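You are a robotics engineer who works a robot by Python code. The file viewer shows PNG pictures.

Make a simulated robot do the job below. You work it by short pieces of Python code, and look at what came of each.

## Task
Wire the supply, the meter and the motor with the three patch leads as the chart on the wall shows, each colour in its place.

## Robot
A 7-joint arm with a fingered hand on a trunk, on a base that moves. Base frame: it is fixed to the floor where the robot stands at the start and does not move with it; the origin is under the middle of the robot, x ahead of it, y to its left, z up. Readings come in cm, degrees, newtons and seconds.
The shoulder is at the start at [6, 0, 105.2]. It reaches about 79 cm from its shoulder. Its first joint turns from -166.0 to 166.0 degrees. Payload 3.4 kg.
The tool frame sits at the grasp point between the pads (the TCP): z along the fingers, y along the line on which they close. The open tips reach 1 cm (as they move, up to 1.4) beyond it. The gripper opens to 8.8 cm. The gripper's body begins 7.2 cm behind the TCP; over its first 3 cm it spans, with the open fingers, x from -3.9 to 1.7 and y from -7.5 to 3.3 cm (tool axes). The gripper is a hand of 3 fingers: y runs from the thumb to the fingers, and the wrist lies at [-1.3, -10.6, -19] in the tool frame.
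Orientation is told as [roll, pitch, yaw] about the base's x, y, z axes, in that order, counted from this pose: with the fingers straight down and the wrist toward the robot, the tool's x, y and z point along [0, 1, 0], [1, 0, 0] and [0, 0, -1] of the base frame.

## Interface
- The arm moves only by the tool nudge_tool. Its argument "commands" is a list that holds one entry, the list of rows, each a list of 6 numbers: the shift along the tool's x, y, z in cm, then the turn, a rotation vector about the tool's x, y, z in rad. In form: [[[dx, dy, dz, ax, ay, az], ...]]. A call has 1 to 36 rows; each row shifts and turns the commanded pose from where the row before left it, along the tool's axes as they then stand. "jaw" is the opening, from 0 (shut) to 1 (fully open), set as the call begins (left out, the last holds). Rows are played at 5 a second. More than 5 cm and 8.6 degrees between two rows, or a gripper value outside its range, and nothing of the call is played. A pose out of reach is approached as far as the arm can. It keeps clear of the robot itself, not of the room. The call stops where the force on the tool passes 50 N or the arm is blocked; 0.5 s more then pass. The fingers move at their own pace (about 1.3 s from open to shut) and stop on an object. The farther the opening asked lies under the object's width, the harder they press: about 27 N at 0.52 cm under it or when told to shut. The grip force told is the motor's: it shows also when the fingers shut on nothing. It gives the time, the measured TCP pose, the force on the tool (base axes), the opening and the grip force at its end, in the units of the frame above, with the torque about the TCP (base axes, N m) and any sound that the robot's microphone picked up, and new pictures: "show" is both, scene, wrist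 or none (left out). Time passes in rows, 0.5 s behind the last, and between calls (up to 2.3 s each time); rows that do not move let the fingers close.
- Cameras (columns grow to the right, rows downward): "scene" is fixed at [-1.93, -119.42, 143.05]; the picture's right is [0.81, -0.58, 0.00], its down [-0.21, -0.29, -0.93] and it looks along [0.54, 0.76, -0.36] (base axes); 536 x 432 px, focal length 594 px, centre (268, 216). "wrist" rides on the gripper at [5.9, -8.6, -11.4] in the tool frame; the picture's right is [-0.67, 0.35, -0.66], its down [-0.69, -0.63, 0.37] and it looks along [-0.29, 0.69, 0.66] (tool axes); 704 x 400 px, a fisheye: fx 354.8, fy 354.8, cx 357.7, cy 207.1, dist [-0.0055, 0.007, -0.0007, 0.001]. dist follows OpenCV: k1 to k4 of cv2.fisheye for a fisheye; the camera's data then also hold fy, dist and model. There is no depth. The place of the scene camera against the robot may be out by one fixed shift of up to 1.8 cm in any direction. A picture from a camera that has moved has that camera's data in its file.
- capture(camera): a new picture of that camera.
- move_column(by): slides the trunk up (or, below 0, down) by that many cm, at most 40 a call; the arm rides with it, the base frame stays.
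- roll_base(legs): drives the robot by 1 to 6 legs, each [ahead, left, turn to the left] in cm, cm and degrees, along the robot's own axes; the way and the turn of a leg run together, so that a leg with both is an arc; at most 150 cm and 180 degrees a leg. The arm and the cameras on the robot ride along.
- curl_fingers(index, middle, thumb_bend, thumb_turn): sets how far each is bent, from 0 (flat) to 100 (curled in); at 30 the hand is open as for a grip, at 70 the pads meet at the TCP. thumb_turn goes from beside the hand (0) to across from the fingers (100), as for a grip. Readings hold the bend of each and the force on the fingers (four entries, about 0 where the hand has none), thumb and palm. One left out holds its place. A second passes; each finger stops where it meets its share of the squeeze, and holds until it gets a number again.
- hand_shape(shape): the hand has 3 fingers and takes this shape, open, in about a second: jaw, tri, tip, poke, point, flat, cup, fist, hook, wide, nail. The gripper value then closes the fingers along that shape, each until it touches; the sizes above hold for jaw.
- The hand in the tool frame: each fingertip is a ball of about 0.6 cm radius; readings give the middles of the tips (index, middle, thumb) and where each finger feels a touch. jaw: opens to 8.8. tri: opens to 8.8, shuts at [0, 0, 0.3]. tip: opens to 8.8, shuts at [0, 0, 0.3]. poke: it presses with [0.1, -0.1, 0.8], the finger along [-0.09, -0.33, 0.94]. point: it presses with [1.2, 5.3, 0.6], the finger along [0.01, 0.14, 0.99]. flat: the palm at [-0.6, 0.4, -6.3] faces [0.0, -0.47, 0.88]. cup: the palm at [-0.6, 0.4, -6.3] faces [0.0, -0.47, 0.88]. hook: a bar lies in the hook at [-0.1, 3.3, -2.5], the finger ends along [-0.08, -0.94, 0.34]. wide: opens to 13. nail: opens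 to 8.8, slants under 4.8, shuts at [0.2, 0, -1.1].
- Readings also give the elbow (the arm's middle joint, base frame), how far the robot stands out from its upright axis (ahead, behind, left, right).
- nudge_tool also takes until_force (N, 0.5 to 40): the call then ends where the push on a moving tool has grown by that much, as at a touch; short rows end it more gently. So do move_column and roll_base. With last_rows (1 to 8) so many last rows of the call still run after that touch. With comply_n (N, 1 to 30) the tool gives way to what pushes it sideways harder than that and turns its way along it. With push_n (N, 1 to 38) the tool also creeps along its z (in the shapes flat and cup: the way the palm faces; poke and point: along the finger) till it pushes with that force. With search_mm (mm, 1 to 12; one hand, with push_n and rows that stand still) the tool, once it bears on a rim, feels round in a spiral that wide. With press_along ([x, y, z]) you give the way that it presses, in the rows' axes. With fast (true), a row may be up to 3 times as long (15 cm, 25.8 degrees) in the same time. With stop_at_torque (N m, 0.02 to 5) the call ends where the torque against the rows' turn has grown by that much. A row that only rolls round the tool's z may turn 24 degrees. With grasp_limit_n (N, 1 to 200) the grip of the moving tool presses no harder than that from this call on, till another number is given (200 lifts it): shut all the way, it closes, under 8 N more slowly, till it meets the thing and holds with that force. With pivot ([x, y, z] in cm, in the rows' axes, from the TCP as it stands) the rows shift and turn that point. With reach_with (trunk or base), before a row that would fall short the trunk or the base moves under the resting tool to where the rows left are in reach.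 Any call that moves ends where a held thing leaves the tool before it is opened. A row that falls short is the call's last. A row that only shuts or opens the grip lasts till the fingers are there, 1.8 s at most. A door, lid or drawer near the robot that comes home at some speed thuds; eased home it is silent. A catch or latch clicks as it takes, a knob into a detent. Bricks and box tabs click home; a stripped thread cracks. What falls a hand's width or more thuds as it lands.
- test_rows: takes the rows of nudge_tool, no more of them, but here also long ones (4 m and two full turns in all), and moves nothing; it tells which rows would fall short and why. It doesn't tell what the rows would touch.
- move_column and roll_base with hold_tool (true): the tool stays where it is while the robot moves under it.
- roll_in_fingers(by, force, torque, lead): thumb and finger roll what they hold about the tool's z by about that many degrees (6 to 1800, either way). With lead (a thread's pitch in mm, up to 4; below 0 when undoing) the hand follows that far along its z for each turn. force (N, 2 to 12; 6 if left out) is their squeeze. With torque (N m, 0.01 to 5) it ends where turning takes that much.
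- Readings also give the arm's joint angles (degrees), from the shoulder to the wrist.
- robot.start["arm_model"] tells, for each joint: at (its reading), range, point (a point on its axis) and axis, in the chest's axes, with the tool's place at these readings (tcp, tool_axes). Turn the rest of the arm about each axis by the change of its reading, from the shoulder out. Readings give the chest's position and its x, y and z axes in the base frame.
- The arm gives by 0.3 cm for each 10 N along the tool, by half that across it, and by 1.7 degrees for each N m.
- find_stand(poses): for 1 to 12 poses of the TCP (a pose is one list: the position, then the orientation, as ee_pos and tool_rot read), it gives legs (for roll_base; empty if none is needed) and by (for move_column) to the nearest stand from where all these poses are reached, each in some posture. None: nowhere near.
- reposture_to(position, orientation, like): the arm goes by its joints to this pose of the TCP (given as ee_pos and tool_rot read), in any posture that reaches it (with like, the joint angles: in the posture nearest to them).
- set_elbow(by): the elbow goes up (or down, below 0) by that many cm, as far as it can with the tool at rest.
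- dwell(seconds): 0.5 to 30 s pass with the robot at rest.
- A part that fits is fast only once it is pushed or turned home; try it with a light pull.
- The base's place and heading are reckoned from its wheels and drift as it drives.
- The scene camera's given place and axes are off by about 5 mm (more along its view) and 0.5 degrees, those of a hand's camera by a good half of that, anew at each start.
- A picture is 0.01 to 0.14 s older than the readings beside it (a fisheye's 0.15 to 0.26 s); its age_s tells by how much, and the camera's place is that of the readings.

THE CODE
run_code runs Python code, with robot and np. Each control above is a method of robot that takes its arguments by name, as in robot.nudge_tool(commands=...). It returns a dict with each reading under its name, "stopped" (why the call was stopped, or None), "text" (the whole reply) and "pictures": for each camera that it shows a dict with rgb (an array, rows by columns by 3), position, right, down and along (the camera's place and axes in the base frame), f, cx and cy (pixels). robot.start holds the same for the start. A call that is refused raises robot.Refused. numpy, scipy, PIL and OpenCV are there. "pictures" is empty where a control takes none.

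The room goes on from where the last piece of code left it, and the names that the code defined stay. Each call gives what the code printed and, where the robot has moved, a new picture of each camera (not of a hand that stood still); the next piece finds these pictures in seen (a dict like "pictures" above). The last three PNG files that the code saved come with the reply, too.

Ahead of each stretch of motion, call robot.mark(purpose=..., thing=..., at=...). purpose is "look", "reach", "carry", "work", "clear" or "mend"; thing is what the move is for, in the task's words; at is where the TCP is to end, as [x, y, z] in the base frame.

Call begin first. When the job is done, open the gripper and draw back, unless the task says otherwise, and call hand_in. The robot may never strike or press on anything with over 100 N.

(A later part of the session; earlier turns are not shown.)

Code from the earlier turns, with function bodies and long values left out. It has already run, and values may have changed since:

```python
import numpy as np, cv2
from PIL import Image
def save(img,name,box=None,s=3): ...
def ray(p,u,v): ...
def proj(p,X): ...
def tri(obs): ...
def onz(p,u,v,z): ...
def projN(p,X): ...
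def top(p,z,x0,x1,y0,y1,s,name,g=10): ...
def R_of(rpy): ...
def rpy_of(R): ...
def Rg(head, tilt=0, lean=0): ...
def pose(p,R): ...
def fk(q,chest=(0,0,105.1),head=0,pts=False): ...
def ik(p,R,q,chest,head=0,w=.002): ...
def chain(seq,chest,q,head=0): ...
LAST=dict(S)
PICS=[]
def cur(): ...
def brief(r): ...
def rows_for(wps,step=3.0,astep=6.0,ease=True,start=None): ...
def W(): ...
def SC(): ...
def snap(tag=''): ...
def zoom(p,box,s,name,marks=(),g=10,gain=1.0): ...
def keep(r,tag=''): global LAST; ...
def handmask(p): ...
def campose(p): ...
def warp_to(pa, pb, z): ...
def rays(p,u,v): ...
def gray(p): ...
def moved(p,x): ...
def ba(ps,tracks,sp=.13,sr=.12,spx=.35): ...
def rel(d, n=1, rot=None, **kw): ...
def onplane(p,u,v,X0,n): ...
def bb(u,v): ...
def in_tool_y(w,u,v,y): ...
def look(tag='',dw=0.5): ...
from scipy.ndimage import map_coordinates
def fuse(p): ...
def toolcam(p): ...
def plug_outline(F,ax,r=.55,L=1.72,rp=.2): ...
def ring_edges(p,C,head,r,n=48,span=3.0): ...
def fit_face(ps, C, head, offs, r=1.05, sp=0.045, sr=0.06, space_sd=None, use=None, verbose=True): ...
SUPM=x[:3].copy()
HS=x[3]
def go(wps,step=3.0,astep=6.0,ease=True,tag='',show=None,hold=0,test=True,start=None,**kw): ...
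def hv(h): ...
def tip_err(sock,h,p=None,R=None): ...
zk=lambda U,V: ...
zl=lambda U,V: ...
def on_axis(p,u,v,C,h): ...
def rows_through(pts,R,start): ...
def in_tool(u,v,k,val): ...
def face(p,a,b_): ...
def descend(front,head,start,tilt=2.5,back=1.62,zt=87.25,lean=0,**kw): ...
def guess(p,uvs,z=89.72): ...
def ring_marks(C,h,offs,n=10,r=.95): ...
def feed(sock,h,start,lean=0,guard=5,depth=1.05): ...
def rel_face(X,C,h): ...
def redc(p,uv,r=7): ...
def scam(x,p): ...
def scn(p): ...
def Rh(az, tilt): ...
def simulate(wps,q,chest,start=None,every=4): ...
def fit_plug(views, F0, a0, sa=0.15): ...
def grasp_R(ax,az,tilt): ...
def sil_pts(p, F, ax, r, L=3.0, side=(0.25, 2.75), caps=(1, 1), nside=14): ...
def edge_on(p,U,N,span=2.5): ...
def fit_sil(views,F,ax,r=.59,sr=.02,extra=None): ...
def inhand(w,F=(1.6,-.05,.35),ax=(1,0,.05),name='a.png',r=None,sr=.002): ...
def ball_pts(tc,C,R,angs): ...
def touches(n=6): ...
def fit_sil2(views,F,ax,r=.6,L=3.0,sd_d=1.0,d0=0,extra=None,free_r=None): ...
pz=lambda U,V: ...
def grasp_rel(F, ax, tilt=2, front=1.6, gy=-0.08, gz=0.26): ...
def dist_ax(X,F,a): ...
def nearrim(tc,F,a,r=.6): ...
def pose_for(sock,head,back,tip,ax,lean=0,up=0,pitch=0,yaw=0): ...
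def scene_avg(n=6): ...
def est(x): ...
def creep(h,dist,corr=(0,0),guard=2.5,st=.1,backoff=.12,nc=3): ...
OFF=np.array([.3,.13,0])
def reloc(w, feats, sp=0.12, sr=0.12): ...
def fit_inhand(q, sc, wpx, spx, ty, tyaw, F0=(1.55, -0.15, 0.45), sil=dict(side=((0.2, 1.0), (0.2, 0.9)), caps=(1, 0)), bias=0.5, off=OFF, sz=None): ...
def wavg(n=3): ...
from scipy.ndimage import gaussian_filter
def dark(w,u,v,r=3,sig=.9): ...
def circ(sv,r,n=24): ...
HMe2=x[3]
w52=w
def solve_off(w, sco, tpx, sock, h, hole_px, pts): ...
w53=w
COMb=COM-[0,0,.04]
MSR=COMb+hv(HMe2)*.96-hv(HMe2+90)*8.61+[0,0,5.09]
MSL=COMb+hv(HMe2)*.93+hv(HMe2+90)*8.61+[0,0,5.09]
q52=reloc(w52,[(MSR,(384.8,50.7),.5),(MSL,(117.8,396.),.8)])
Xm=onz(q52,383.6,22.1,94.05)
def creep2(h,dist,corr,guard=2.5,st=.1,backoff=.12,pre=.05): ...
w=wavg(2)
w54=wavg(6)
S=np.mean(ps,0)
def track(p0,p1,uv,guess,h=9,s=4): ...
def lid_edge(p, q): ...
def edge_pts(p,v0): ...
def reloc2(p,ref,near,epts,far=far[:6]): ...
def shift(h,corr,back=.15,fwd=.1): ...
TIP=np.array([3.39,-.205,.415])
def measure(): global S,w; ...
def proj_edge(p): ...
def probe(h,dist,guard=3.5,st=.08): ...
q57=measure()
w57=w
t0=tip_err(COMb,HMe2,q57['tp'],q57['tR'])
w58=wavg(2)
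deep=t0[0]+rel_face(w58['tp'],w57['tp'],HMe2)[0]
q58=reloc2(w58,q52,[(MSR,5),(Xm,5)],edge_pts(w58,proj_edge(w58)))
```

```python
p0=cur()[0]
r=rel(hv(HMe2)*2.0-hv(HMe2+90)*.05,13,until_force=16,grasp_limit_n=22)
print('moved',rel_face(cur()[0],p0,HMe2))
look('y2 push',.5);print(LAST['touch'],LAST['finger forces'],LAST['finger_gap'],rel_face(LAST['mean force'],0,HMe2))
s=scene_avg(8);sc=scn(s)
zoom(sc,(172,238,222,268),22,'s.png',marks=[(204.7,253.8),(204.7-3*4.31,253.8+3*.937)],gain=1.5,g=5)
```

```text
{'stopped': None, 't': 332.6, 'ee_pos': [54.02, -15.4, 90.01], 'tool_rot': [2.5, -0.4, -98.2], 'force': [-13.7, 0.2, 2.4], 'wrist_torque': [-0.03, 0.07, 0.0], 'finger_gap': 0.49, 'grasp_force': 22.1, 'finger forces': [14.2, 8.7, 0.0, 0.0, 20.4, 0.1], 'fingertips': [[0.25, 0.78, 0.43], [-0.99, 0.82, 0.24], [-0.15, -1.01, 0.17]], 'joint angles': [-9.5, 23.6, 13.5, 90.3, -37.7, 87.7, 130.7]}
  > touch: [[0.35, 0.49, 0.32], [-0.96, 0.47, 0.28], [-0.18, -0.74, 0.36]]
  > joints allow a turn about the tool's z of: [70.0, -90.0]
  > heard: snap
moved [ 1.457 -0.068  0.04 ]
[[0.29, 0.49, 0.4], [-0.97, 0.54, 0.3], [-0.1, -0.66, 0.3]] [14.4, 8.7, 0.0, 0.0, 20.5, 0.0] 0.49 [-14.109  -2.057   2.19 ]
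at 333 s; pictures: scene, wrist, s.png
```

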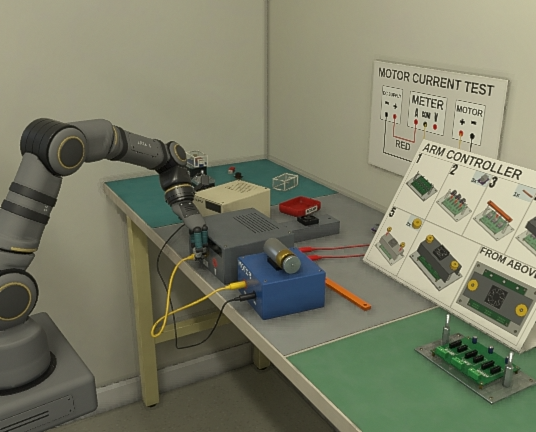

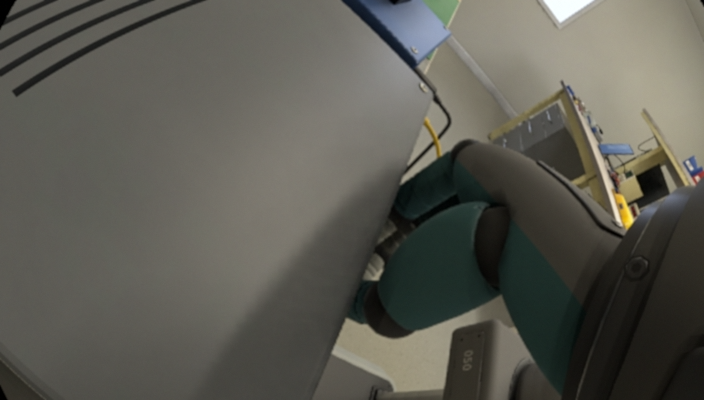

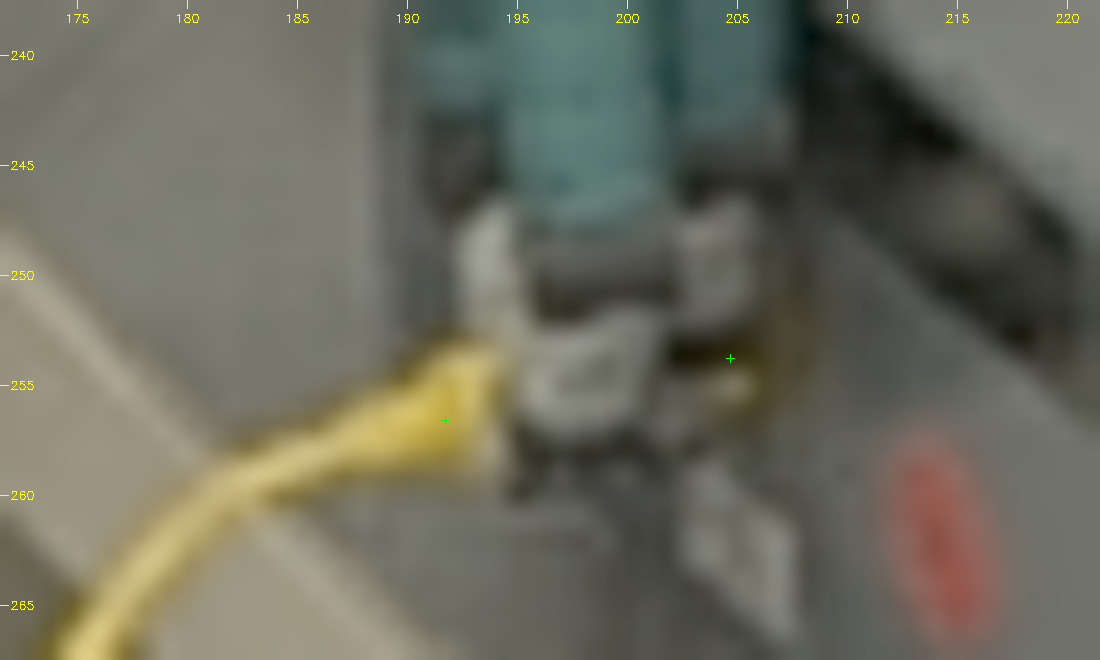

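```python
r=rel(-hv(HMe2)*1.1,5,hold=2)
s=scene_avg(12);sc=scn(s);sco=dict(sc);sco['position']=sc['position']+OFF
zoom(sc,(172,238,222,268),16,'s.png',marks=[(204.7,253.8),(204.7-3*4.31,253.8+3*.937)],gain=1.5,g=5)
zoom(sc,(270,190,400,290),9,'a.png',gain=1.2)
zoom(sc,(285,238,335,268),20,'b.png',gain=1.2,g=5)
```

```text
{'stopped': None, 't': 334.7, 'ee_pos': [53.7, -15.28, 90.09], 'tool_rot': [2.9, -0.2, -97.9], 'force': [7.6, -0.4, 1.4], 'wrist_torque': [-0.03, -0.04, 0.12], 'finger_gap': 0.51, 'grasp_force': 21.9, 'finger forces': [13.2, 7.1, 0.1, 0.1, 20.3, 0.1], 'fingertips': [[0.25, 0.78, 0.43], [-0.88, 0.82, 0.27], [0.07, -0.95, 0.17]], 'joint angles': [-9.7, 21.9, 13.6, 92.5, -37.6, 86.9, 131.4]}
  > mean force: [6.28, -0.46, 0.99]
  > touch: [[0.32, 0.53, 0.36], [-0.91, 0.53, 0.3], [0.06, -0.67, 0.34]]
  > joints allow a turn about the tool's z of: [80.0, -90.0]
at 335 s; pictures: scene, wrist, s.png, a.png, b.png
```

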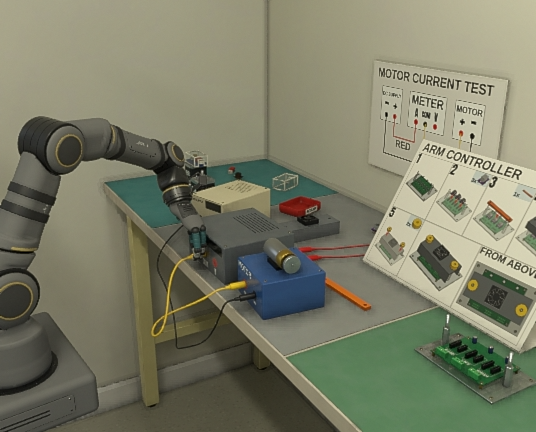

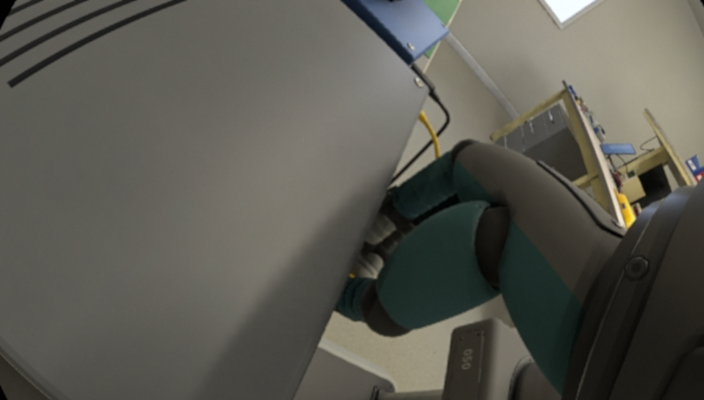

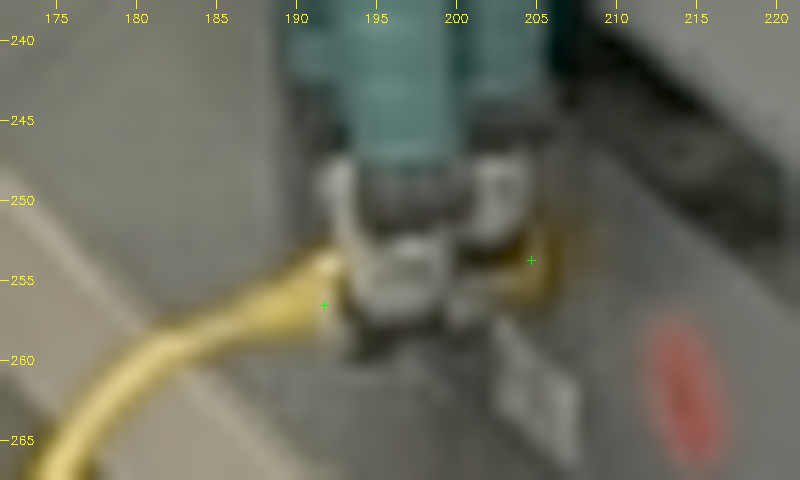

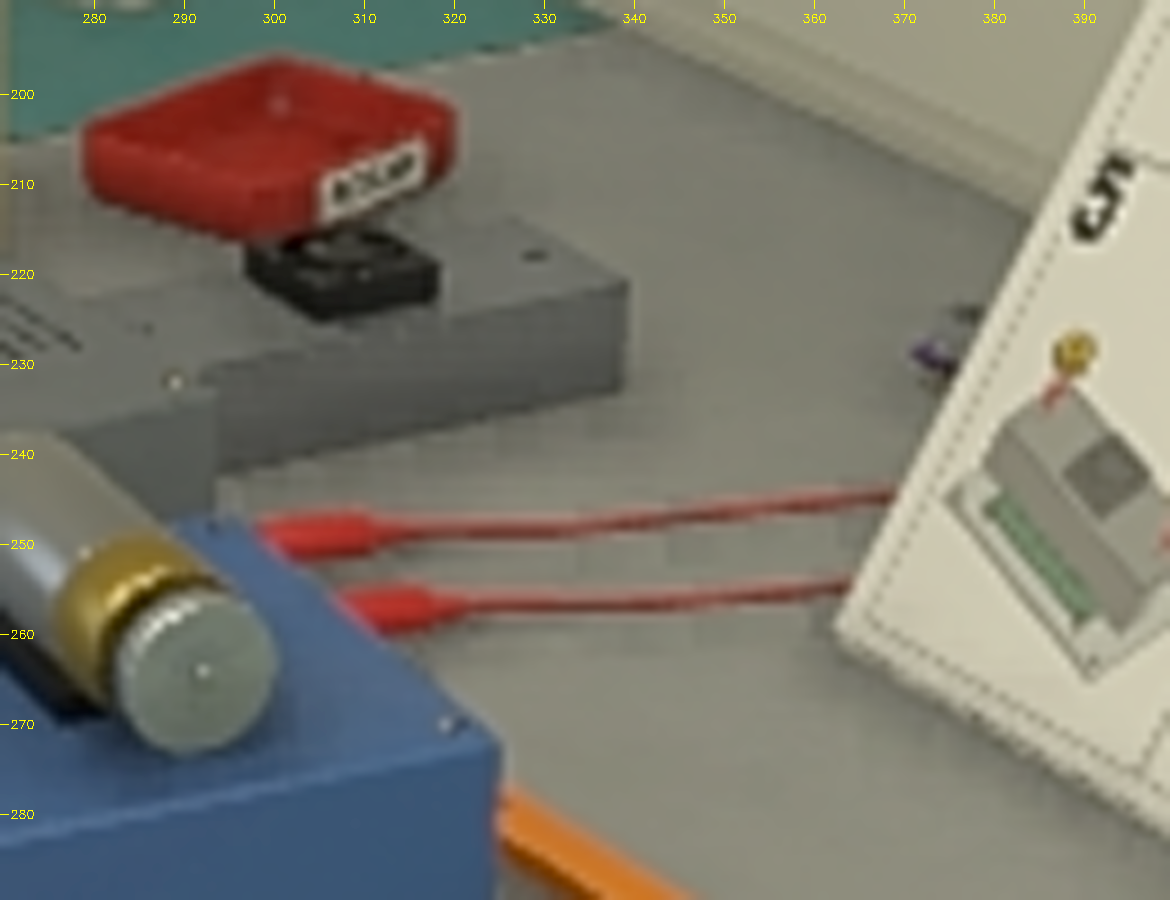

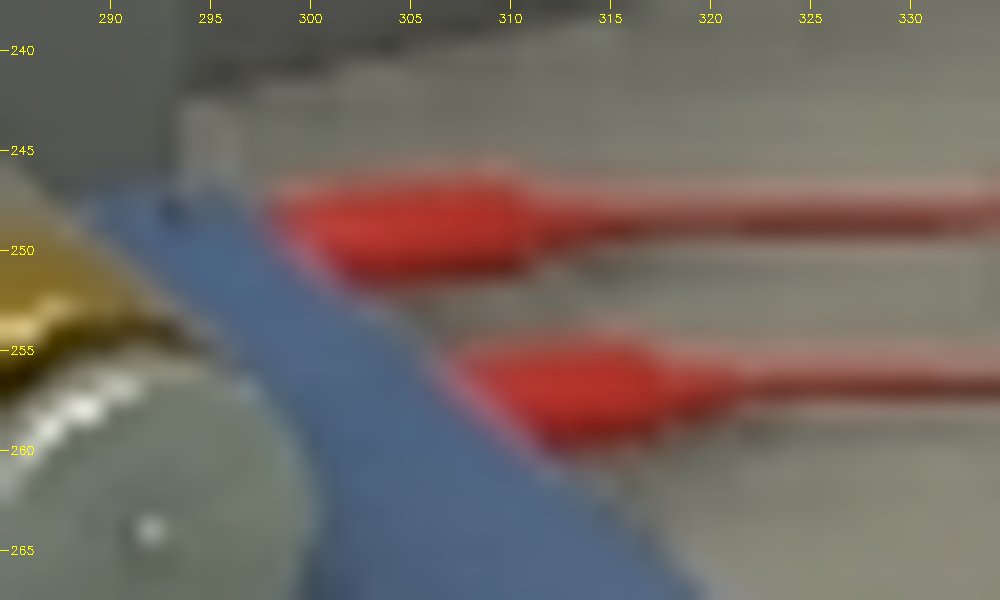

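```python
for z in (86.82,87.15):
    print(z)
    for n,px in [('A rear',(310.8,248.8)),('A mid',(301,249.2)),('B rear',(317.3,257.0)),('B mid',(310,257.3))]: print(' ',n,onz(sco,*px,z))
for n,px,z in [('cabA',(335,248.2),86.7),('cabA',(368,244.7),86.7),('cabB',(340,256.8),86.7),('cabB',(363,254.6),86.7),('board corner',(362,259.5),86.5),('box l',(294,242.5),86.5),('box r',(338.5,233),86.5),('meter RR',(293.5,233),94.8),('purple',(373,229),87),('bar',(325,279),87)]: print(n,onz(sco,*px,z))
RA=onz(sco,310.8,248.8,87.0)
vis=[]
last=None
for i,p in enumerate(PICS):
    if p['cam']!='wrist': continue
    u=proj(p,RA+[6,-4,0])
    if 0<u[0]<704 and 0<u[1]<400 and (RA-p['position'])@p['along']>0 and (last is None or np.linalg.norm(p['tp']-last)>1): vis.append((i,p['tag'],p['position'].round(0),u.round(0)));last=p['tp']
for v in vis: print(v)
```

```text
86.82
  A rear [ 80.64 -21.5   86.82]
  A mid [ 78.6  -20.39  86.82]
  B rear [ 78.89 -25.92  86.82]
  B mid [ 77.42 -25.1   86.82]
87.15
  A rear [ 80.15 -22.08  87.15]
  A mid [ 78.12 -20.97  87.15]
  B rear [ 78.41 -26.47  87.15]
  B mid [ 76.94 -25.66  87.15]
cabA [ 85.75 -24.24  86.7 ]
cabA [ 93.68 -27.14  86.7 ]
cabB [ 83.4  -28.56  86.7 ]
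cabB [ 88.6  -30.65  86.7 ]
board corner [ 86.82 -32.16  86.5 ]
box l [ 80.2  -15.72  86.5 ]
box r [ 93.22 -17.23  86.5 ]
meter RR [ 71.03 -26.87  94.8 ]
purple [101.44 -21.07  87.  ]
bar [ 72.76 -35.62  87.  ]
(1, 'start', array([ 33.,  26., 131.]), array([462., 284.]))
(3, 'stand1', array([ 45.,  37., 131.]), array([476., 351.]))
(5, 'b1hi', array([ 59.,  48., 110.]), array([623., 309.]))
(7, 'b1mid', array([ 59.,  48., 104.]), array([647., 290.]))
(9, 'b1lo', array([ 60.,  49., 100.]), array([662., 284.]))
(17, 'c1a', array([ 56.,  22., 107.]), array([363.,   9.]))
(24, 's-done', array([ 61.,  14., 108.]), array([318.,   3.]))
(25, 'b2hi', array([ 63.,  49., 104.]), array([596., 338.]))
(26, 'b2touch', array([64., 50., 99.]), array([617., 324.]))
(28, 'c2', array([ 64.,  49., 103.]), array([596., 314.]))
(29, 'b2touch', array([67., 51., 99.]), array([612., 265.]))
(31, 'b2lift', array([ 67.,  50., 102.]), array([600., 269.]))
at 335 s; pictures: none, as the robot has not moved
```

```python
RA=np.array([80.15,-22.08,86.82]);HA=151.5;FA=RA+hv(HA)*3;gA=FA-hv(HA)*1.6;gA[2]=87.25;print(FA,gA)
SUPP=np.array(SUPM)-5*hv(HS+90)+OFF;print(SUPP)
p,R=cur()
for base,cz in (((17,-15),104),((19,-17),104)):
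    ch=np.array([base[0],base[1],cz]);print('==== stand',base,cz)
    sh=ch-np.array(LAST['chest position'])
    st=(np.array([52,-15.2,96.])+sh,R)
    q,e=ik(np.array([52,-15.2,96.]),R,np.array(LAST['joint angles'],float),np.array(LAST['chest position']),w=.004)
    wps=[([68,-15,104.],Rg(50,2)),([75,-19,101.],Rg(115,2)),(gA+[0,0,6],Rg(HA,2)),(gA,Rg(HA,2))]
    q=simulate(wps,q,ch,start=st,every=5)
    print('carry')
    pN,RN=pose_for(SUPP,HS,2.0,[3.3,-.15,.5],[1,0,.05],lean=8)
    wps=[(gA+[0,0,8],Rg(HA,2)),([72,-15,101.],Rg(115,2)),([64,-7,101.5],Rg(55,2,3)),(pN+[-.5,0,8],RN),(pN,RN)]
    q=simulate(wps,q,ch,start=(gA,Rg(HA,2)),every=5)
```

```text
[ 77.514 -20.649  86.82 ] [ 78.92  -21.412  87.25 ]
[66.561 -0.505 89.747]
==== stand (17, -15) 104
0 [ 62. -11. 105.] [-10.  15.  15.  91. -37.  93. 125.] e 0.00 dq 2 elb [ 33. -13. 128.] wr [ 61.   0. 124.]
5 [ 65. -13. 104.] [ -4.   8.  14.  99. -41.  73. 100.] e 0.00 dq 6 elb [ 30. -14. 129.] wr [ 59.  -4. 123.]
10 [ 68. -15. 104.] [  3.   5.  12. 104. -36.  49.  66.] e 0.00 dq 8 elb [ 29. -15. 130.] wr [ 59. -10. 123.]
15 [ 71. -17. 103.] [ 16.   9.  14. 101.  -8.  33.  12.] e 0.00 dq 13 elb [ 30. -16. 129.] wr [ 61. -17. 122.]
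20 [ 74. -19. 101.] [ 33.  23.  26.  88.  15.  41. -39.] e 0.00 dq 8 elb [ 35. -21. 127.] wr [ 65. -24. 120.]
25 [ 78. -21.  97.] [ 33.  49.  32.  58.  12.  62. -68.] e 0.00 dq 7 elb [ 42. -25. 119.] wr [ 73. -30. 116.]
30 [ 79. -21.  87.] [ 31.  65.  32.  47.   9.  65. -82.] e 0.00 dq 1 elb [ 45. -26. 112.] wr [ 76. -32. 106.]
carry
0 [ 79. -21.  89.] [ 31.  64.  32.  47.   9.  67. -81.] e 0.00 dq 1 elb [ 45. -26. 113.] wr [ 76. -32. 107.]
5 [ 77. -20.  98.] [ 34.  43.  32.  65.  13.  59. -65.] e 0.00 dq 11 elb [ 41. -25. 121.] wr [ 71. -29. 117.]
10 [ 71. -14. 101.] [ 31.  12.  28. 102.  16.  34. -33.] e 0.00 dq 8 elb [ 31. -18. 129.] wr [ 61. -19. 120.]
13 [ 68. -11. 101.] [ 22.   3.  26. 112.  -4.  27.   7.] e 0.00 dq 16 elb [ 28. -15. 130.] wr [ 57. -13. 120.]
14 [ 67. -11. 101.] [ 21.   1.  27. 114. -15.  28.  24.] e 0.00 dq 17 elb [ 27. -15. 130.] wr [ 56. -11. 120.]
15 [ 67. -10. 101.] [ 19.  -1.  29. 116. -25.  30.  40.] e 0.00 dq 16 elb [ 26. -14. 130.] wr [ 55.  -9. 120.]
20 [ 63.  -6. 101.] [ 11.   3.  39. 113. -48.  57.  95.] e 0.00 dq 9 elb [ 27. -14. 130.] wr [ 53.   0. 120.]
25 [61. -2. 99.] [ -5.  21.  39. 100. -53.  88. 130.] e 0.00 dq 6 elb [ 35. -12. 127.] wr [ 55.  10. 117.]
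30 [61. -2. 90.] [-10.  36.  34.  98. -57.  87. 146.] e 0.00 dq 2 elb [ 40. -10. 123.] wr [ 57.  11. 107.]
==== stand (19, -17) 104
0 [ 64. -13. 105.] [-10.  15.  15.  91. -37.  93. 125.] e 0.00 dq 2 elb [ 35. -15. 128.] wr [ 63.  -2. 124.]
5 [ 66. -14. 104.] [ -6.   7.  15. 101. -41.  74. 102.] e 0.00 dq 5 elb [ 31. -16. 130.] wr [ 60.  -5. 123.]
10 [ 68. -15. 104.] [ -1.   1.  12. 108. -36.  50.  70.] e 0.00 dq 7 elb [ 29. -16. 130.] wr [ 59. -10. 123.]
15 [ 71. -17. 103.] [  8.   4.   8. 107.  -9.  33.  16.] e 0.00 dq 13 elb [ 30. -17. 130.] wr [ 60. -17. 122.]
20 [ 74. -19. 101.] [ 24.  17.  16.  95.  23.  39. -43.] e 0.00 dq 9 elb [ 35. -20. 128.] wr [ 65. -24. 120.]
25 [ 78. -21.  97.] [ 29.  40.  22.  70.  23.  58. -73.] e 0.00 dq 6 elb [ 43. -25. 122.] wr [ 73. -30. 116.]
30 [ 79. -21.  87.] [ 29.  56.  23.  62.  20.  59. -87.] e 0.00 dq 1 elb [ 46. -27. 116.] wr [ 76. -32. 106.]
carry
0 [ 79. -21.  89.] [ 29.  55.  23.  61.  20.  61. -86.] e 0.00 dq 1 elb [ 46. -27. 116.] wr [ 76. -32. 107.]
5 [ 77. -20.  98.] [ 29.  35.  22.  75.  24.  56. -70.] e 0.00 dq 9 elb [ 41. -25. 124.] wr [ 71. -29. 117.]
10 [ 71. -14. 101.] [ 22.   7.  20. 107.  21.  33. -34.] e 0.00 dq 10 elb [ 31. -18. 129.] wr [ 61. -19. 120.]
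12 [ 69. -12. 101.] [ 17.   1.  21. 114.   6.  27.  -6.] e 0.00 dq 15 elb [ 29. -17. 130.] wr [ 58. -15. 120.]
13 [ 68. -11. 101.] [ 17.  -2.  23. 117.  -5.  27.  11.] e 0.00 dq 17 elb [ 28. -17. 130.] wr [ 57. -13. 120.]
14 [ 67. -11. 101.] [ 17.  -3.  27. 118. -16.  28.  28.] e 0.00 dq 17 elb [ 27. -16. 130.] wr [ 56. -11. 120.]
15 [ 67. -10. 101.] [ 17.  -5.  31. 119. -25.  31.  44.] e 0.00 dq 16 elb [ 26. -16. 130.] wr [ 55.  -9. 120.]
20 [ 63.  -6. 101.] [ 12.   1.  44. 115. -47.  59.  97.] e 0.00 dq 9 elb [ 28. -15. 130.] wr [ 53.   0. 120.]
25 [61. -2. 99.] [ -5.  22.  44. 101. -53.  91. 134.] e 0.00 dq 6 elb [ 37. -14. 127.] wr [ 55.  10. 117.]
30 [61. -2. 90.] [-11.  37.  38.  99. -57.  90. 150.] e 0.00 dq 2 elb [ 42. -12. 123.] wr [ 57.  11. 107.]
at 335 s; pictures: none, as the robot has not moved
```

```python
p,R=cur()
robot.mark(purpose='clear',thing='yellow plug in meter COM',at=[52.2,-15.1,95.])
rows=[[float(v) for v in R.T@(hv(HMe2)*.25)]+[0.]*3,[0.]*6]+rows_for([(p+[.1,0,2.0],R),([52.2,-15.1,95.],R)],1.5,5,start=(p+hv(HMe2)*.25,R))
r=keep(robot.nudge_tool(commands=[rows],jaw=.33));brief(r)
robot.mark(purpose='reach',thing='red lead, first plug',at=[float(v) for v in gA])
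r=keep(robot.move_column(by=8));brief(r)
s=scene_avg(8);zoom(s,(140,215,270,355),7,'s.png',gain=1.3,g=20);print(LAST['chest position'])
```

```text
{'stopped': None, 't': 336.8, 'ee_pos': [52.02, -15.03, 94.81], 'tool_rot': [2.8, -0.2, -98.0], 'force': [0.2, 0.0, -0.3], 'wrist_torque': [-0.02, -0.01, -0.01], 'finger_gap': 2.74, 'grasp_force': 0.1, 'finger forces': [0.0, 0.1, 0.0, 0.0, 0.0, 0.0], 'fingertips': [[0.49, 2.07, 0.32], [-0.9, 2.12, 0.38], [0.03, -2.14, 0.34]], 'joint angles': [-10.1, 16.4, 13.9, 91.0, -35.9, 93.0, 127.9]}
  > joints allow a turn about the tool's z of: [60.0, -260.0]
{'stopped': None, 't': 338.3, 'ee_pos': [52.06, -15.08, 102.77], 'tool_rot': [2.6, -0.1, -98.1], 'force': [-0.7, 0.6, 0.2], 'wrist_torque': [-0.01, -0.02, 0.01], 'finger_gap': 2.74, 'grasp_force': 0.1, 'finger forces': [0.0, 0.0, 0.0, 0.0, 0.0, 0.0], 'fingertips': [[0.49, 2.07, 0.32], [-0.9, 2.12, 0.38], [0.03, -2.14, 0.34]], 'joint angles': [-9.7, 16.6, 14.3, 91.0, -36.0, 92.9, 128.1]}
[7.18, -19.69, 103.41]
at 338 s; pictures: scene, wrist, s.png
```

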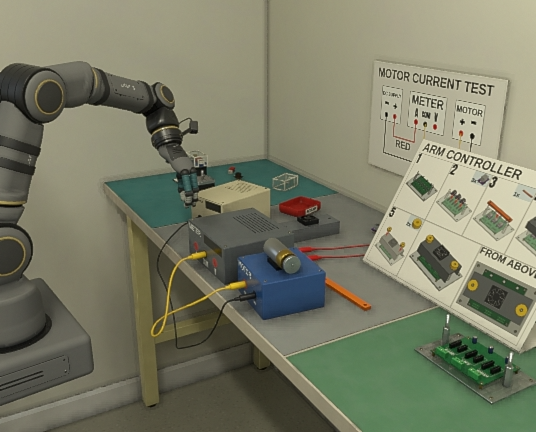

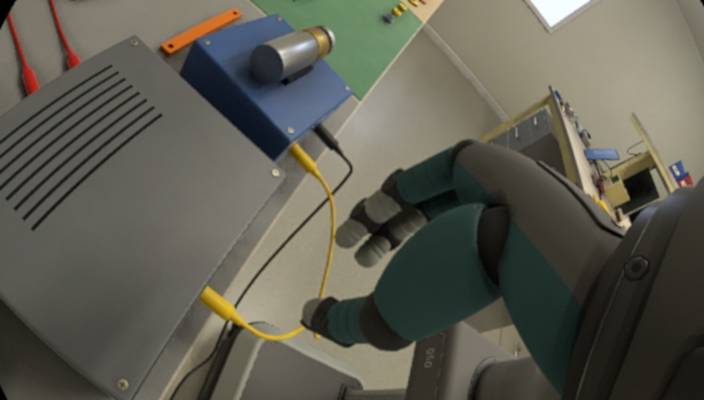

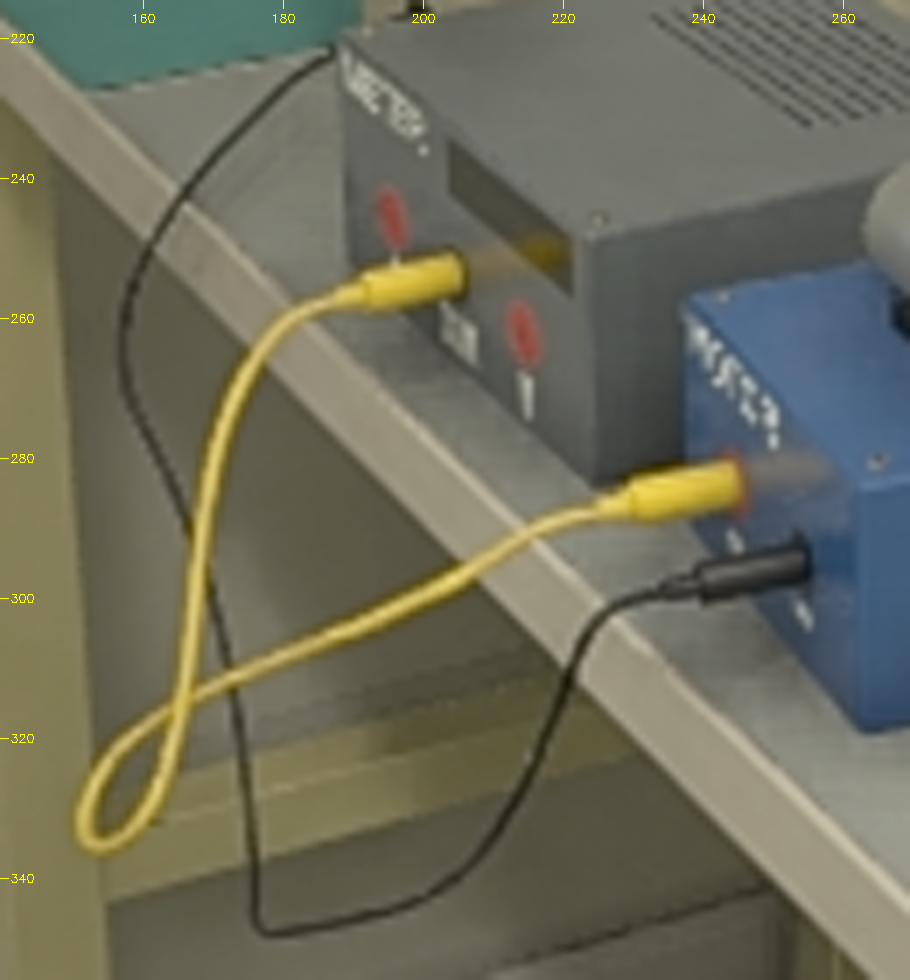

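```python
keep(robot.dwell(seconds=.5));w=wavg(2);w59=w
print('loop bottom',tri([(sco,154,334.5),(w,318,336)]))
print('red A rear',tri([(sco,310.8,248.8+1.2),(w,27,69)]),onz(w,27,69,86.82),'B',onz(w,71.5,55,86.82))
zoom(w,(0,0,140,120),7,'a.png',gain=1.2)
print(proj(sco,[25,-31,82]),proj(sco,[25,-8,82]))
s=scene_avg(4);zoom(s,(0,260,200,420),5,'s.png',gain=1.3,g=20)
```

```text
loop bottom (array([ 39.52, -21.72,  78.45]), [0.48, 0.48])
red A rear (array([ 80.24, -22.29,  87.13]), [0.29, 0.29]) [ 80.86 -22.63  86.82] B [ 78.94 -27.1   86.82]
[ 96.649 365.54 ] [ 54.982 310.949]
at 339 s; pictures: scene, wrist, a.png, s.png
```

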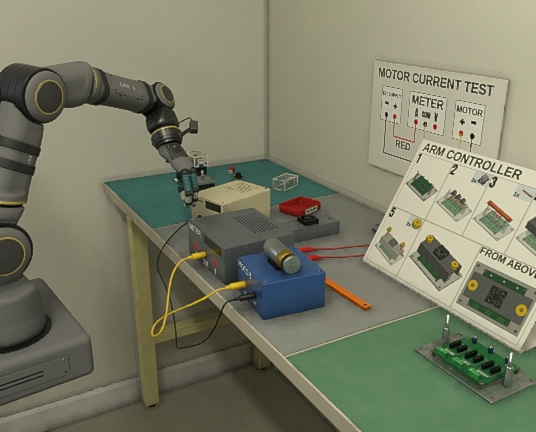

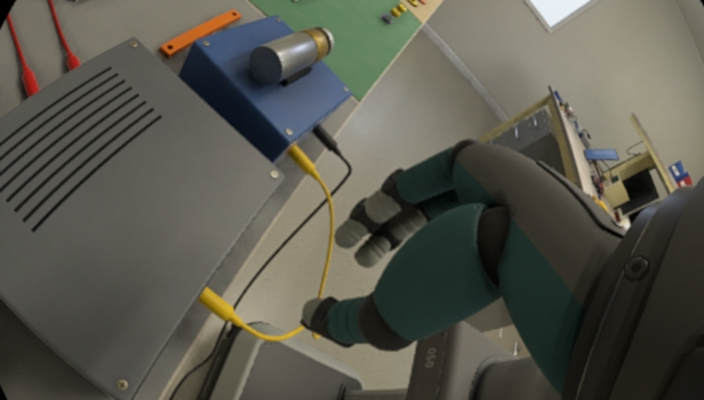

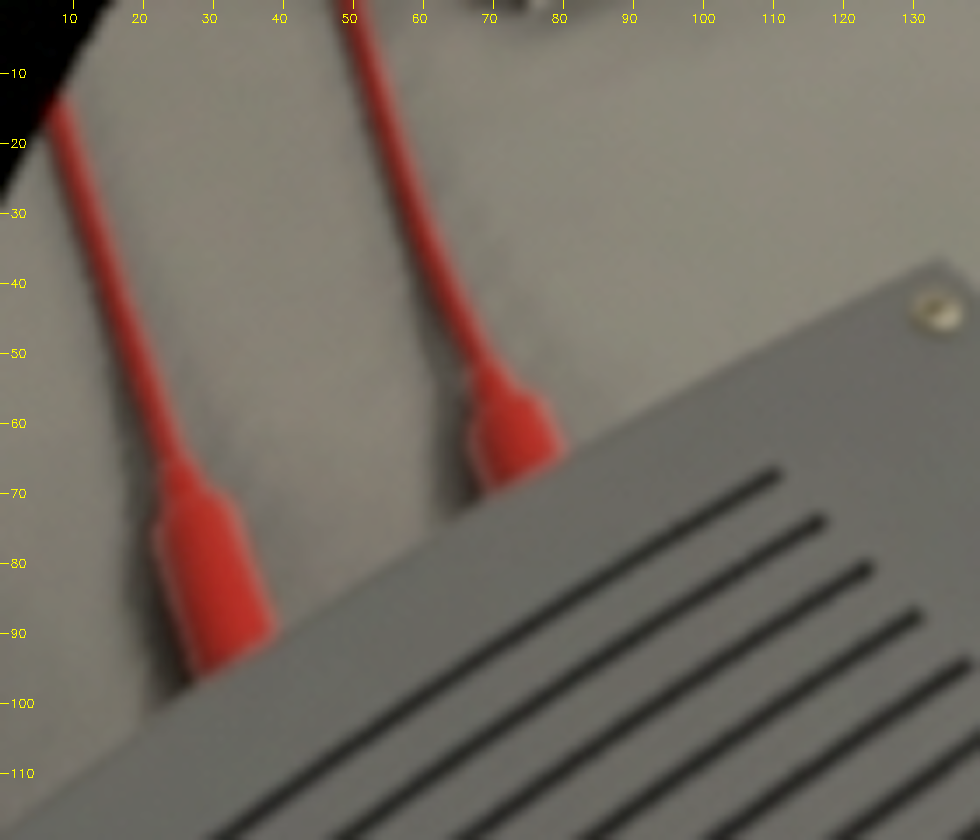

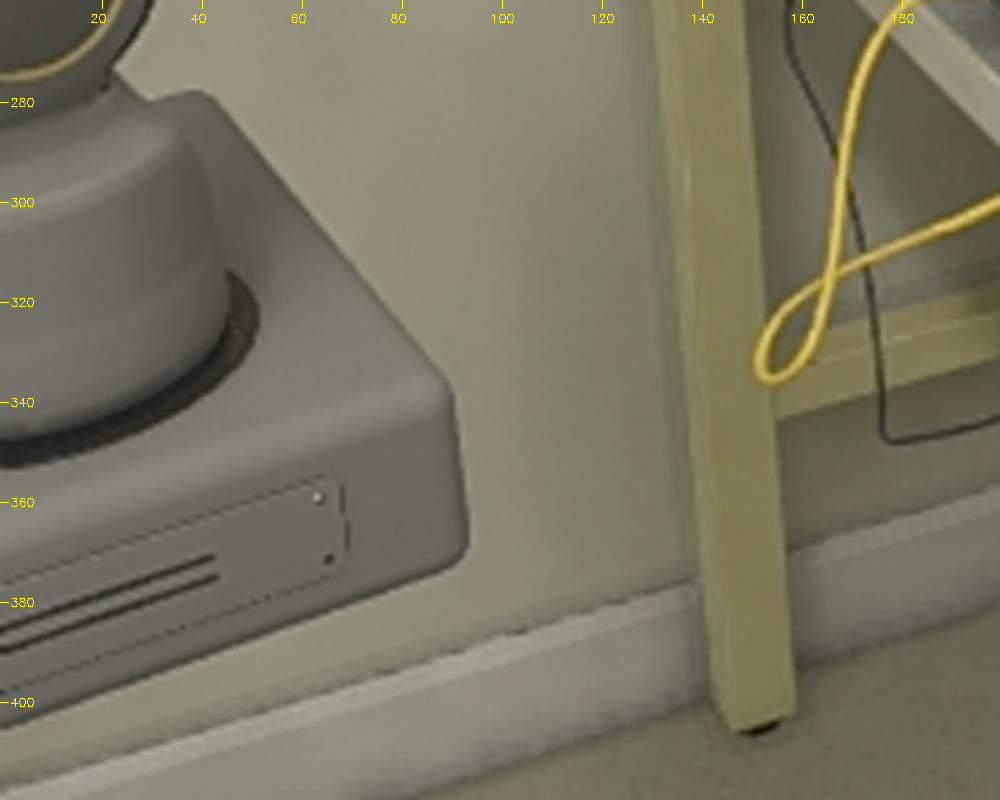

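```python
r=keep(robot.roll_base(legs=[[10,4.5,0]]));brief(r);print(r['text'].split('robot x')[1])
look('after roll',.6);w=wavg(2);w60=w
Image.fromarray(cv2.resize(w['rgb'],None,fx=2,fy=2,interpolation=cv2.INTER_CUBIC)).save('w.png')
top(w,86.6,68,108,-45,-10,24,'a.png',g=5);print(w['tp'])
```

```text
{'stopped': None, 't': 340.2, 'ee_pos': [62.06, -10.53, 102.71], 'tool_rot': [2.6, -0.1, -98.2], 'force': [-0.9, 0.0, 0.3], 'wrist_torque': [0.04, 0.01, -0.03], 'finger_gap': 2.74, 'grasp_force': 0.1, 'finger forces': [0.0, 0.0, 0.0, 0.0, 0.0, 0.0], 'fingertips': [[0.49, 2.07, 0.32], [-0.9, 2.12, 0.38], [0.03, -2.14, 0.34]], 'joint angles': [-9.7, 16.5, 14.3, 91.0, -36.0, 93.0, 128.0]}
, y, heading: [17.32, -15.24, 0.1]
stands out: [53.5, 27.8, 27.0, 26.9]
chest position: [17.38, -15.07, 103.5]
chest axes: [[1.0, 0.0016, 0.0], [-0.0016, 1.0, -0.0009], [0.0, 0.0009, 1.0]]
[ 62.098 -10.624 102.672]
at 341 s; pictures: scene, wrist, w.png, a.png
```

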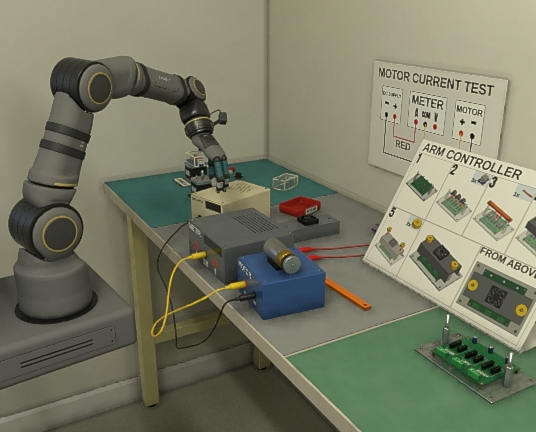

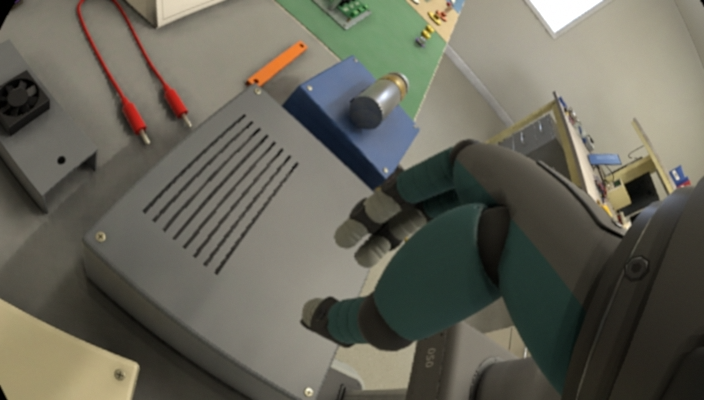

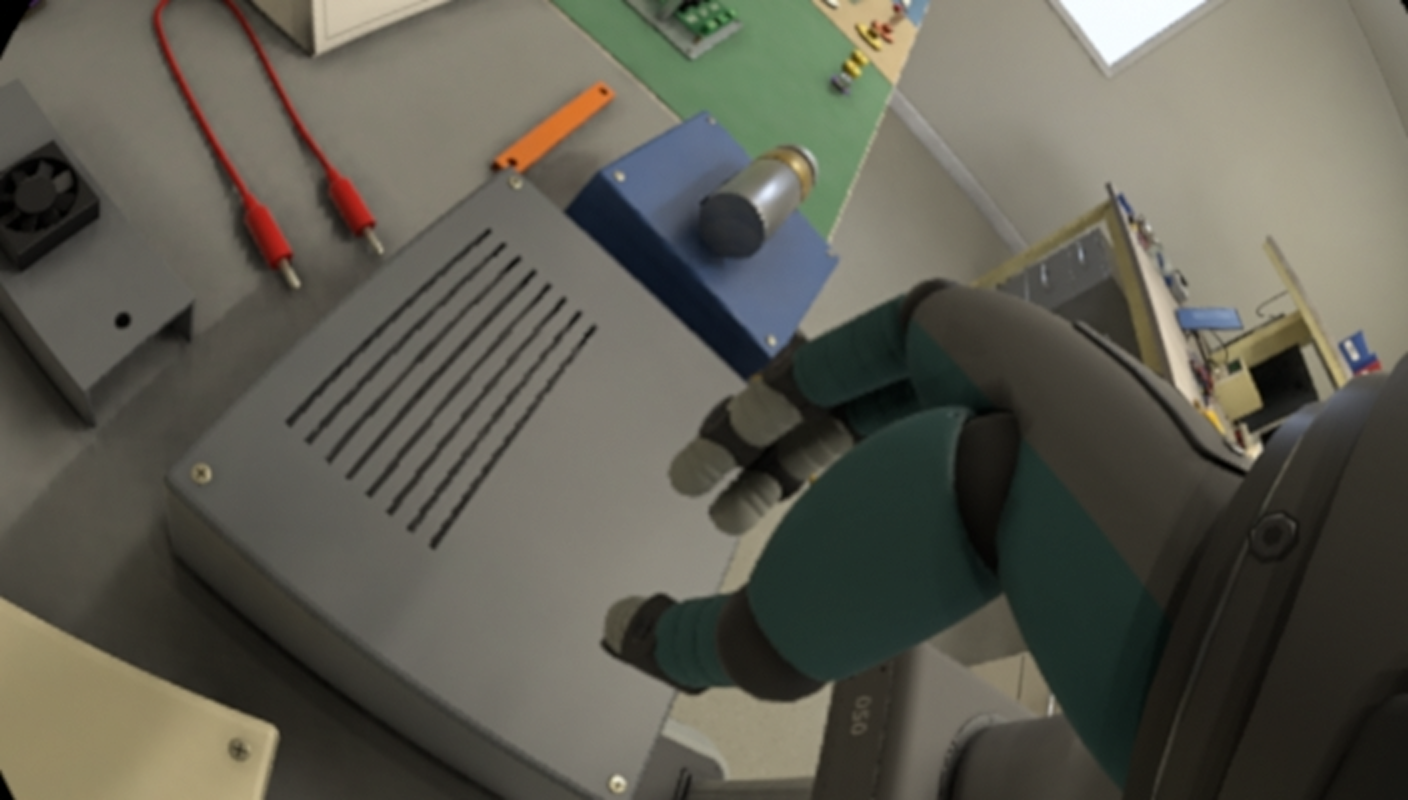

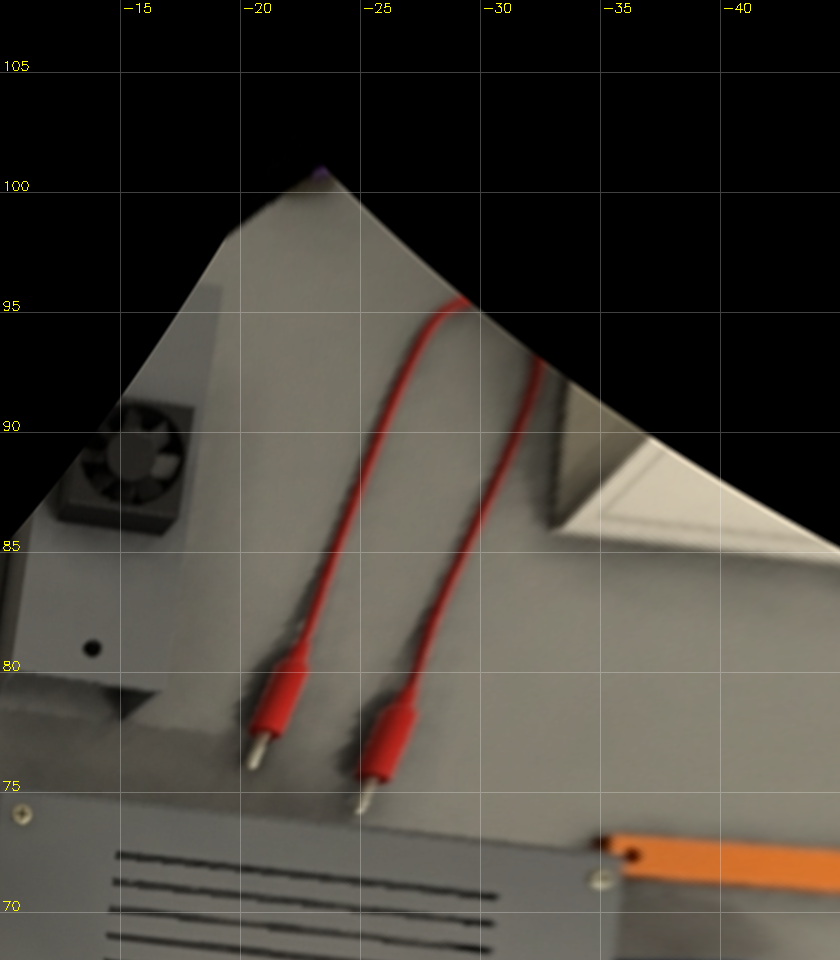

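```python
a=dark(w,308.5,391.7,1.5);b=dark(w,119.3,374.3,1.5);c=dark(w,100.3,236.6,1.5);print(a,b,c)
print('meter FL',onz(w,*a,MSL[2])-MSL)
SSR=np.array(SUPM)+hv(HS)*.915-hv(HS+90)*7.46+[0,0,5.88];SSL=np.array(SUPM)+hv(HS)*.915+hv(HS+90)*2.53+[0,0,5.88]
print('supply FR',onz(w,*b,SSR[2])-SSR)
print('meter RL',rel_face(onz(w,*c,MSL[2]),COMb,HMe2),'RR',rel_face(onz(w,258,90.5,MSL[2]),COMb,HMe2))
kw=dict(caps=(0,0))
T0=onz(w,147.5,143.5,86.82);Fr,Ar,b_=fit_sil2([(w,kw)],onz(w,139.8,128.5,86.82),hv(153),d0=.5,sd_d=.3,extra=lambda F,A:np.r_[(F[2]-86.82)/.005,A[2]/.003,((T0-F)@A-1.65)/.02])
HA=np.degrees(np.arctan2(Ar[1],Ar[0]));FA=Fr;print(FA,HA)
U,N=sil_pts(w,Fr,Ar,.6,**kw);zoom(w,(110,75,210,155),9,'a.png',marks=[tuple(u) for u in U]+[Fr+Ar*1.7,Fr,Fr-Ar*3])
RgA=Rg(HA,2.2);gA=FA-hv(HA)*1.6+RgA[:,1]*.15;gA[2]=87.25
wps=[([68,-13.5,102.5],Rg(45,2)),([75,-18,100.5],Rg(112,2)),(gA+[-.4,.2,8],Rg(HA-8,2.2)),(gA+[0,0,4.6],RgA)]
rows=rows_for(wps,2.6,6.5);print(len(rows),robot.test_rows(commands=[rows])['text'])
q=simulate(wps,LAST['joint angles'],LAST['chest position'],start=cur())
```

```text
[308.2 392.6] [119.  374.6] [ 99.9 236.1]
meter FL [0.057 0.187 0.001]
supply FR [0.302 0.041 0.003]
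meter RL [16.117  8.742  5.091] RR [16.062 -8.432  5.091]
front [ 77.483 -20.911  86.82 ] axis [-0.93   0.368  0.   ] bias 0.05 r 0.600 sd [0.019 0.012 0.005 0.003 0.006 0.046 0.001] rms 0.12
[ 77.483 -20.911  86.82 ] 158.43619179097834
28 every row is in reach
fingertips at the last pose, as now bent (base frame): [[79.4, -19.5, 91.7], [80.8, -19.9, 91.6], [78.4, -23.5, 91.6]]
0 [ 62. -11. 103.] [-10.  16.  15.  92. -37.  92. 127.] e 0.00 dq 1 elb [ 33. -13. 128.] wr [ 61.   0. 122.]
4 [ 65. -12. 103.] [ -6.  11.  15.  98. -41.  77. 108.] e 0.00 dq 5 elb [ 32. -13. 128.] wr [ 60.  -2. 122.]
8 [ 67. -13. 103.] [ -1.   7.  14. 103. -41.  58.  85.] e 0.00 dq 6 elb [ 30. -14. 129.] wr [ 59.  -6. 121.]
12 [ 70. -15. 102.] [  7.   6.  13. 105. -30.  40.  52.] e 0.00 dq 10 elb [ 30. -15. 129.] wr [ 60. -12. 121.]
16 [ 72. -16. 102.] [ 21.  11.  19. 100.  -4.  32.   3.] e 0.00 dq 13 elb [ 32. -17. 128.] wr [ 62. -18. 121.]
20 [ 75. -18. 101.] [ 35.  24.  31.  88.  12.  40. -37.] e 0.00 dq 8 elb [ 35. -21. 126.] wr [ 66. -23. 119.]
24 [ 77. -20.  98.] [ 37.  42.  36.  67.  10.  57. -61.] e 0.00 dq 6 elb [ 40. -25. 121.] wr [ 71. -29. 117.]
28 [ 79. -21.  93.] [ 30.  64.  36.  38.   5.  78. -80.] e 0.00 dq 6 elb [ 46. -26. 112.] wr [ 77. -32. 112.]
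29 [ 79. -21.  92.] [ 28.  67.  36.  34.   4.  79. -82.] e 0.00 dq 4 elb [ 46. -25. 111.] wr [ 77. -32. 111.]
at 341 s; pictures: scene, wrist, a.png
```

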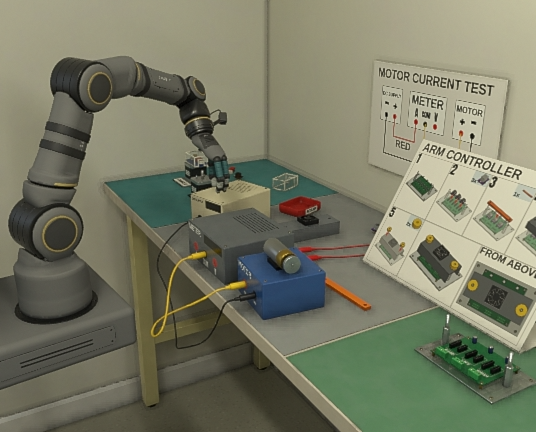

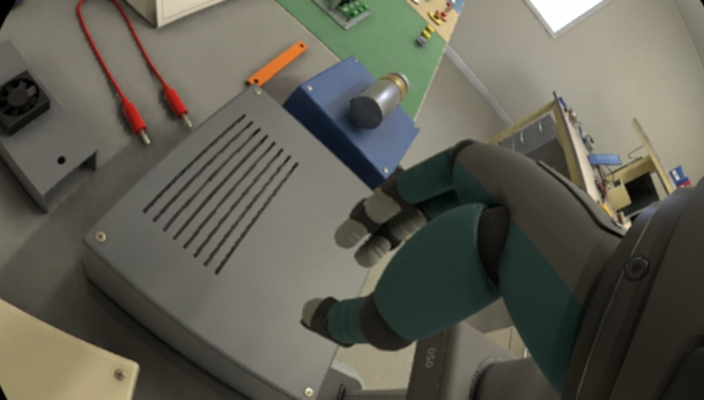

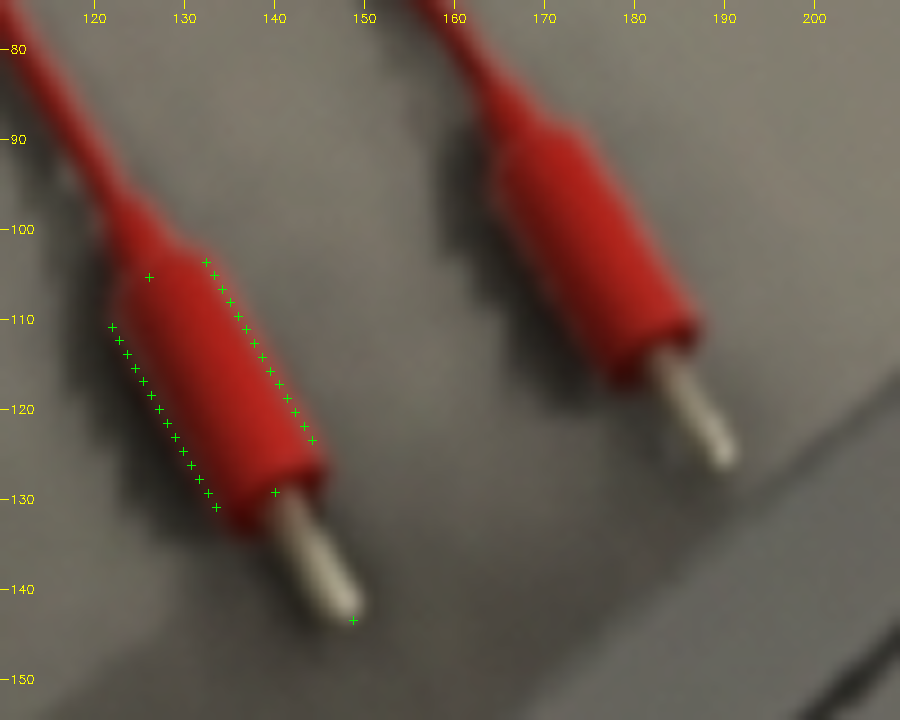

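```python
robot.mark(purpose='reach',thing='red lead, first plug',at=[float(v) for v in gA])
r=go(wps,step=2.6,astep=6.5)
look('r1 above',.7);w=wavg(2);w61=w
zoom(w,(200,190,400,340),5,'w.png',marks=[FA,FA-hv(HA)*3,FA+hv(HA)*1.7]);print(w['tp'],cur()[0])
```

```text
{'stopped': None, 't': 347.0, 'ee_pos': [79.23, -21.44, 91.79], 'tool_rot': [2.2, 0.1, 68.4], 'force': [1.3, -0.5, -0.6], 'wrist_torque': [-0.04, 0.02, 0.01], 'finger_gap': 2.74, 'grasp_force': 0.1, 'finger forces': [0.0, 0.1, 0.1, 0.0, 0.1, 0.1], 'fingertips': [[0.49, 2.07, 0.32], [-0.9, 2.12, 0.38], [0.03, -2.14, 0.34]], 'joint angles': [26.2, 68.9, 32.6, 29.6, 6.8, 81.7, -82.4]}
  > joints allow a turn about the tool's z of: [160.0, 0.0]
[ 79.206 -21.481  91.793] [ 79.23 -21.44  91.81]
at 348 s; pictures: scene, wrist, w.png
```

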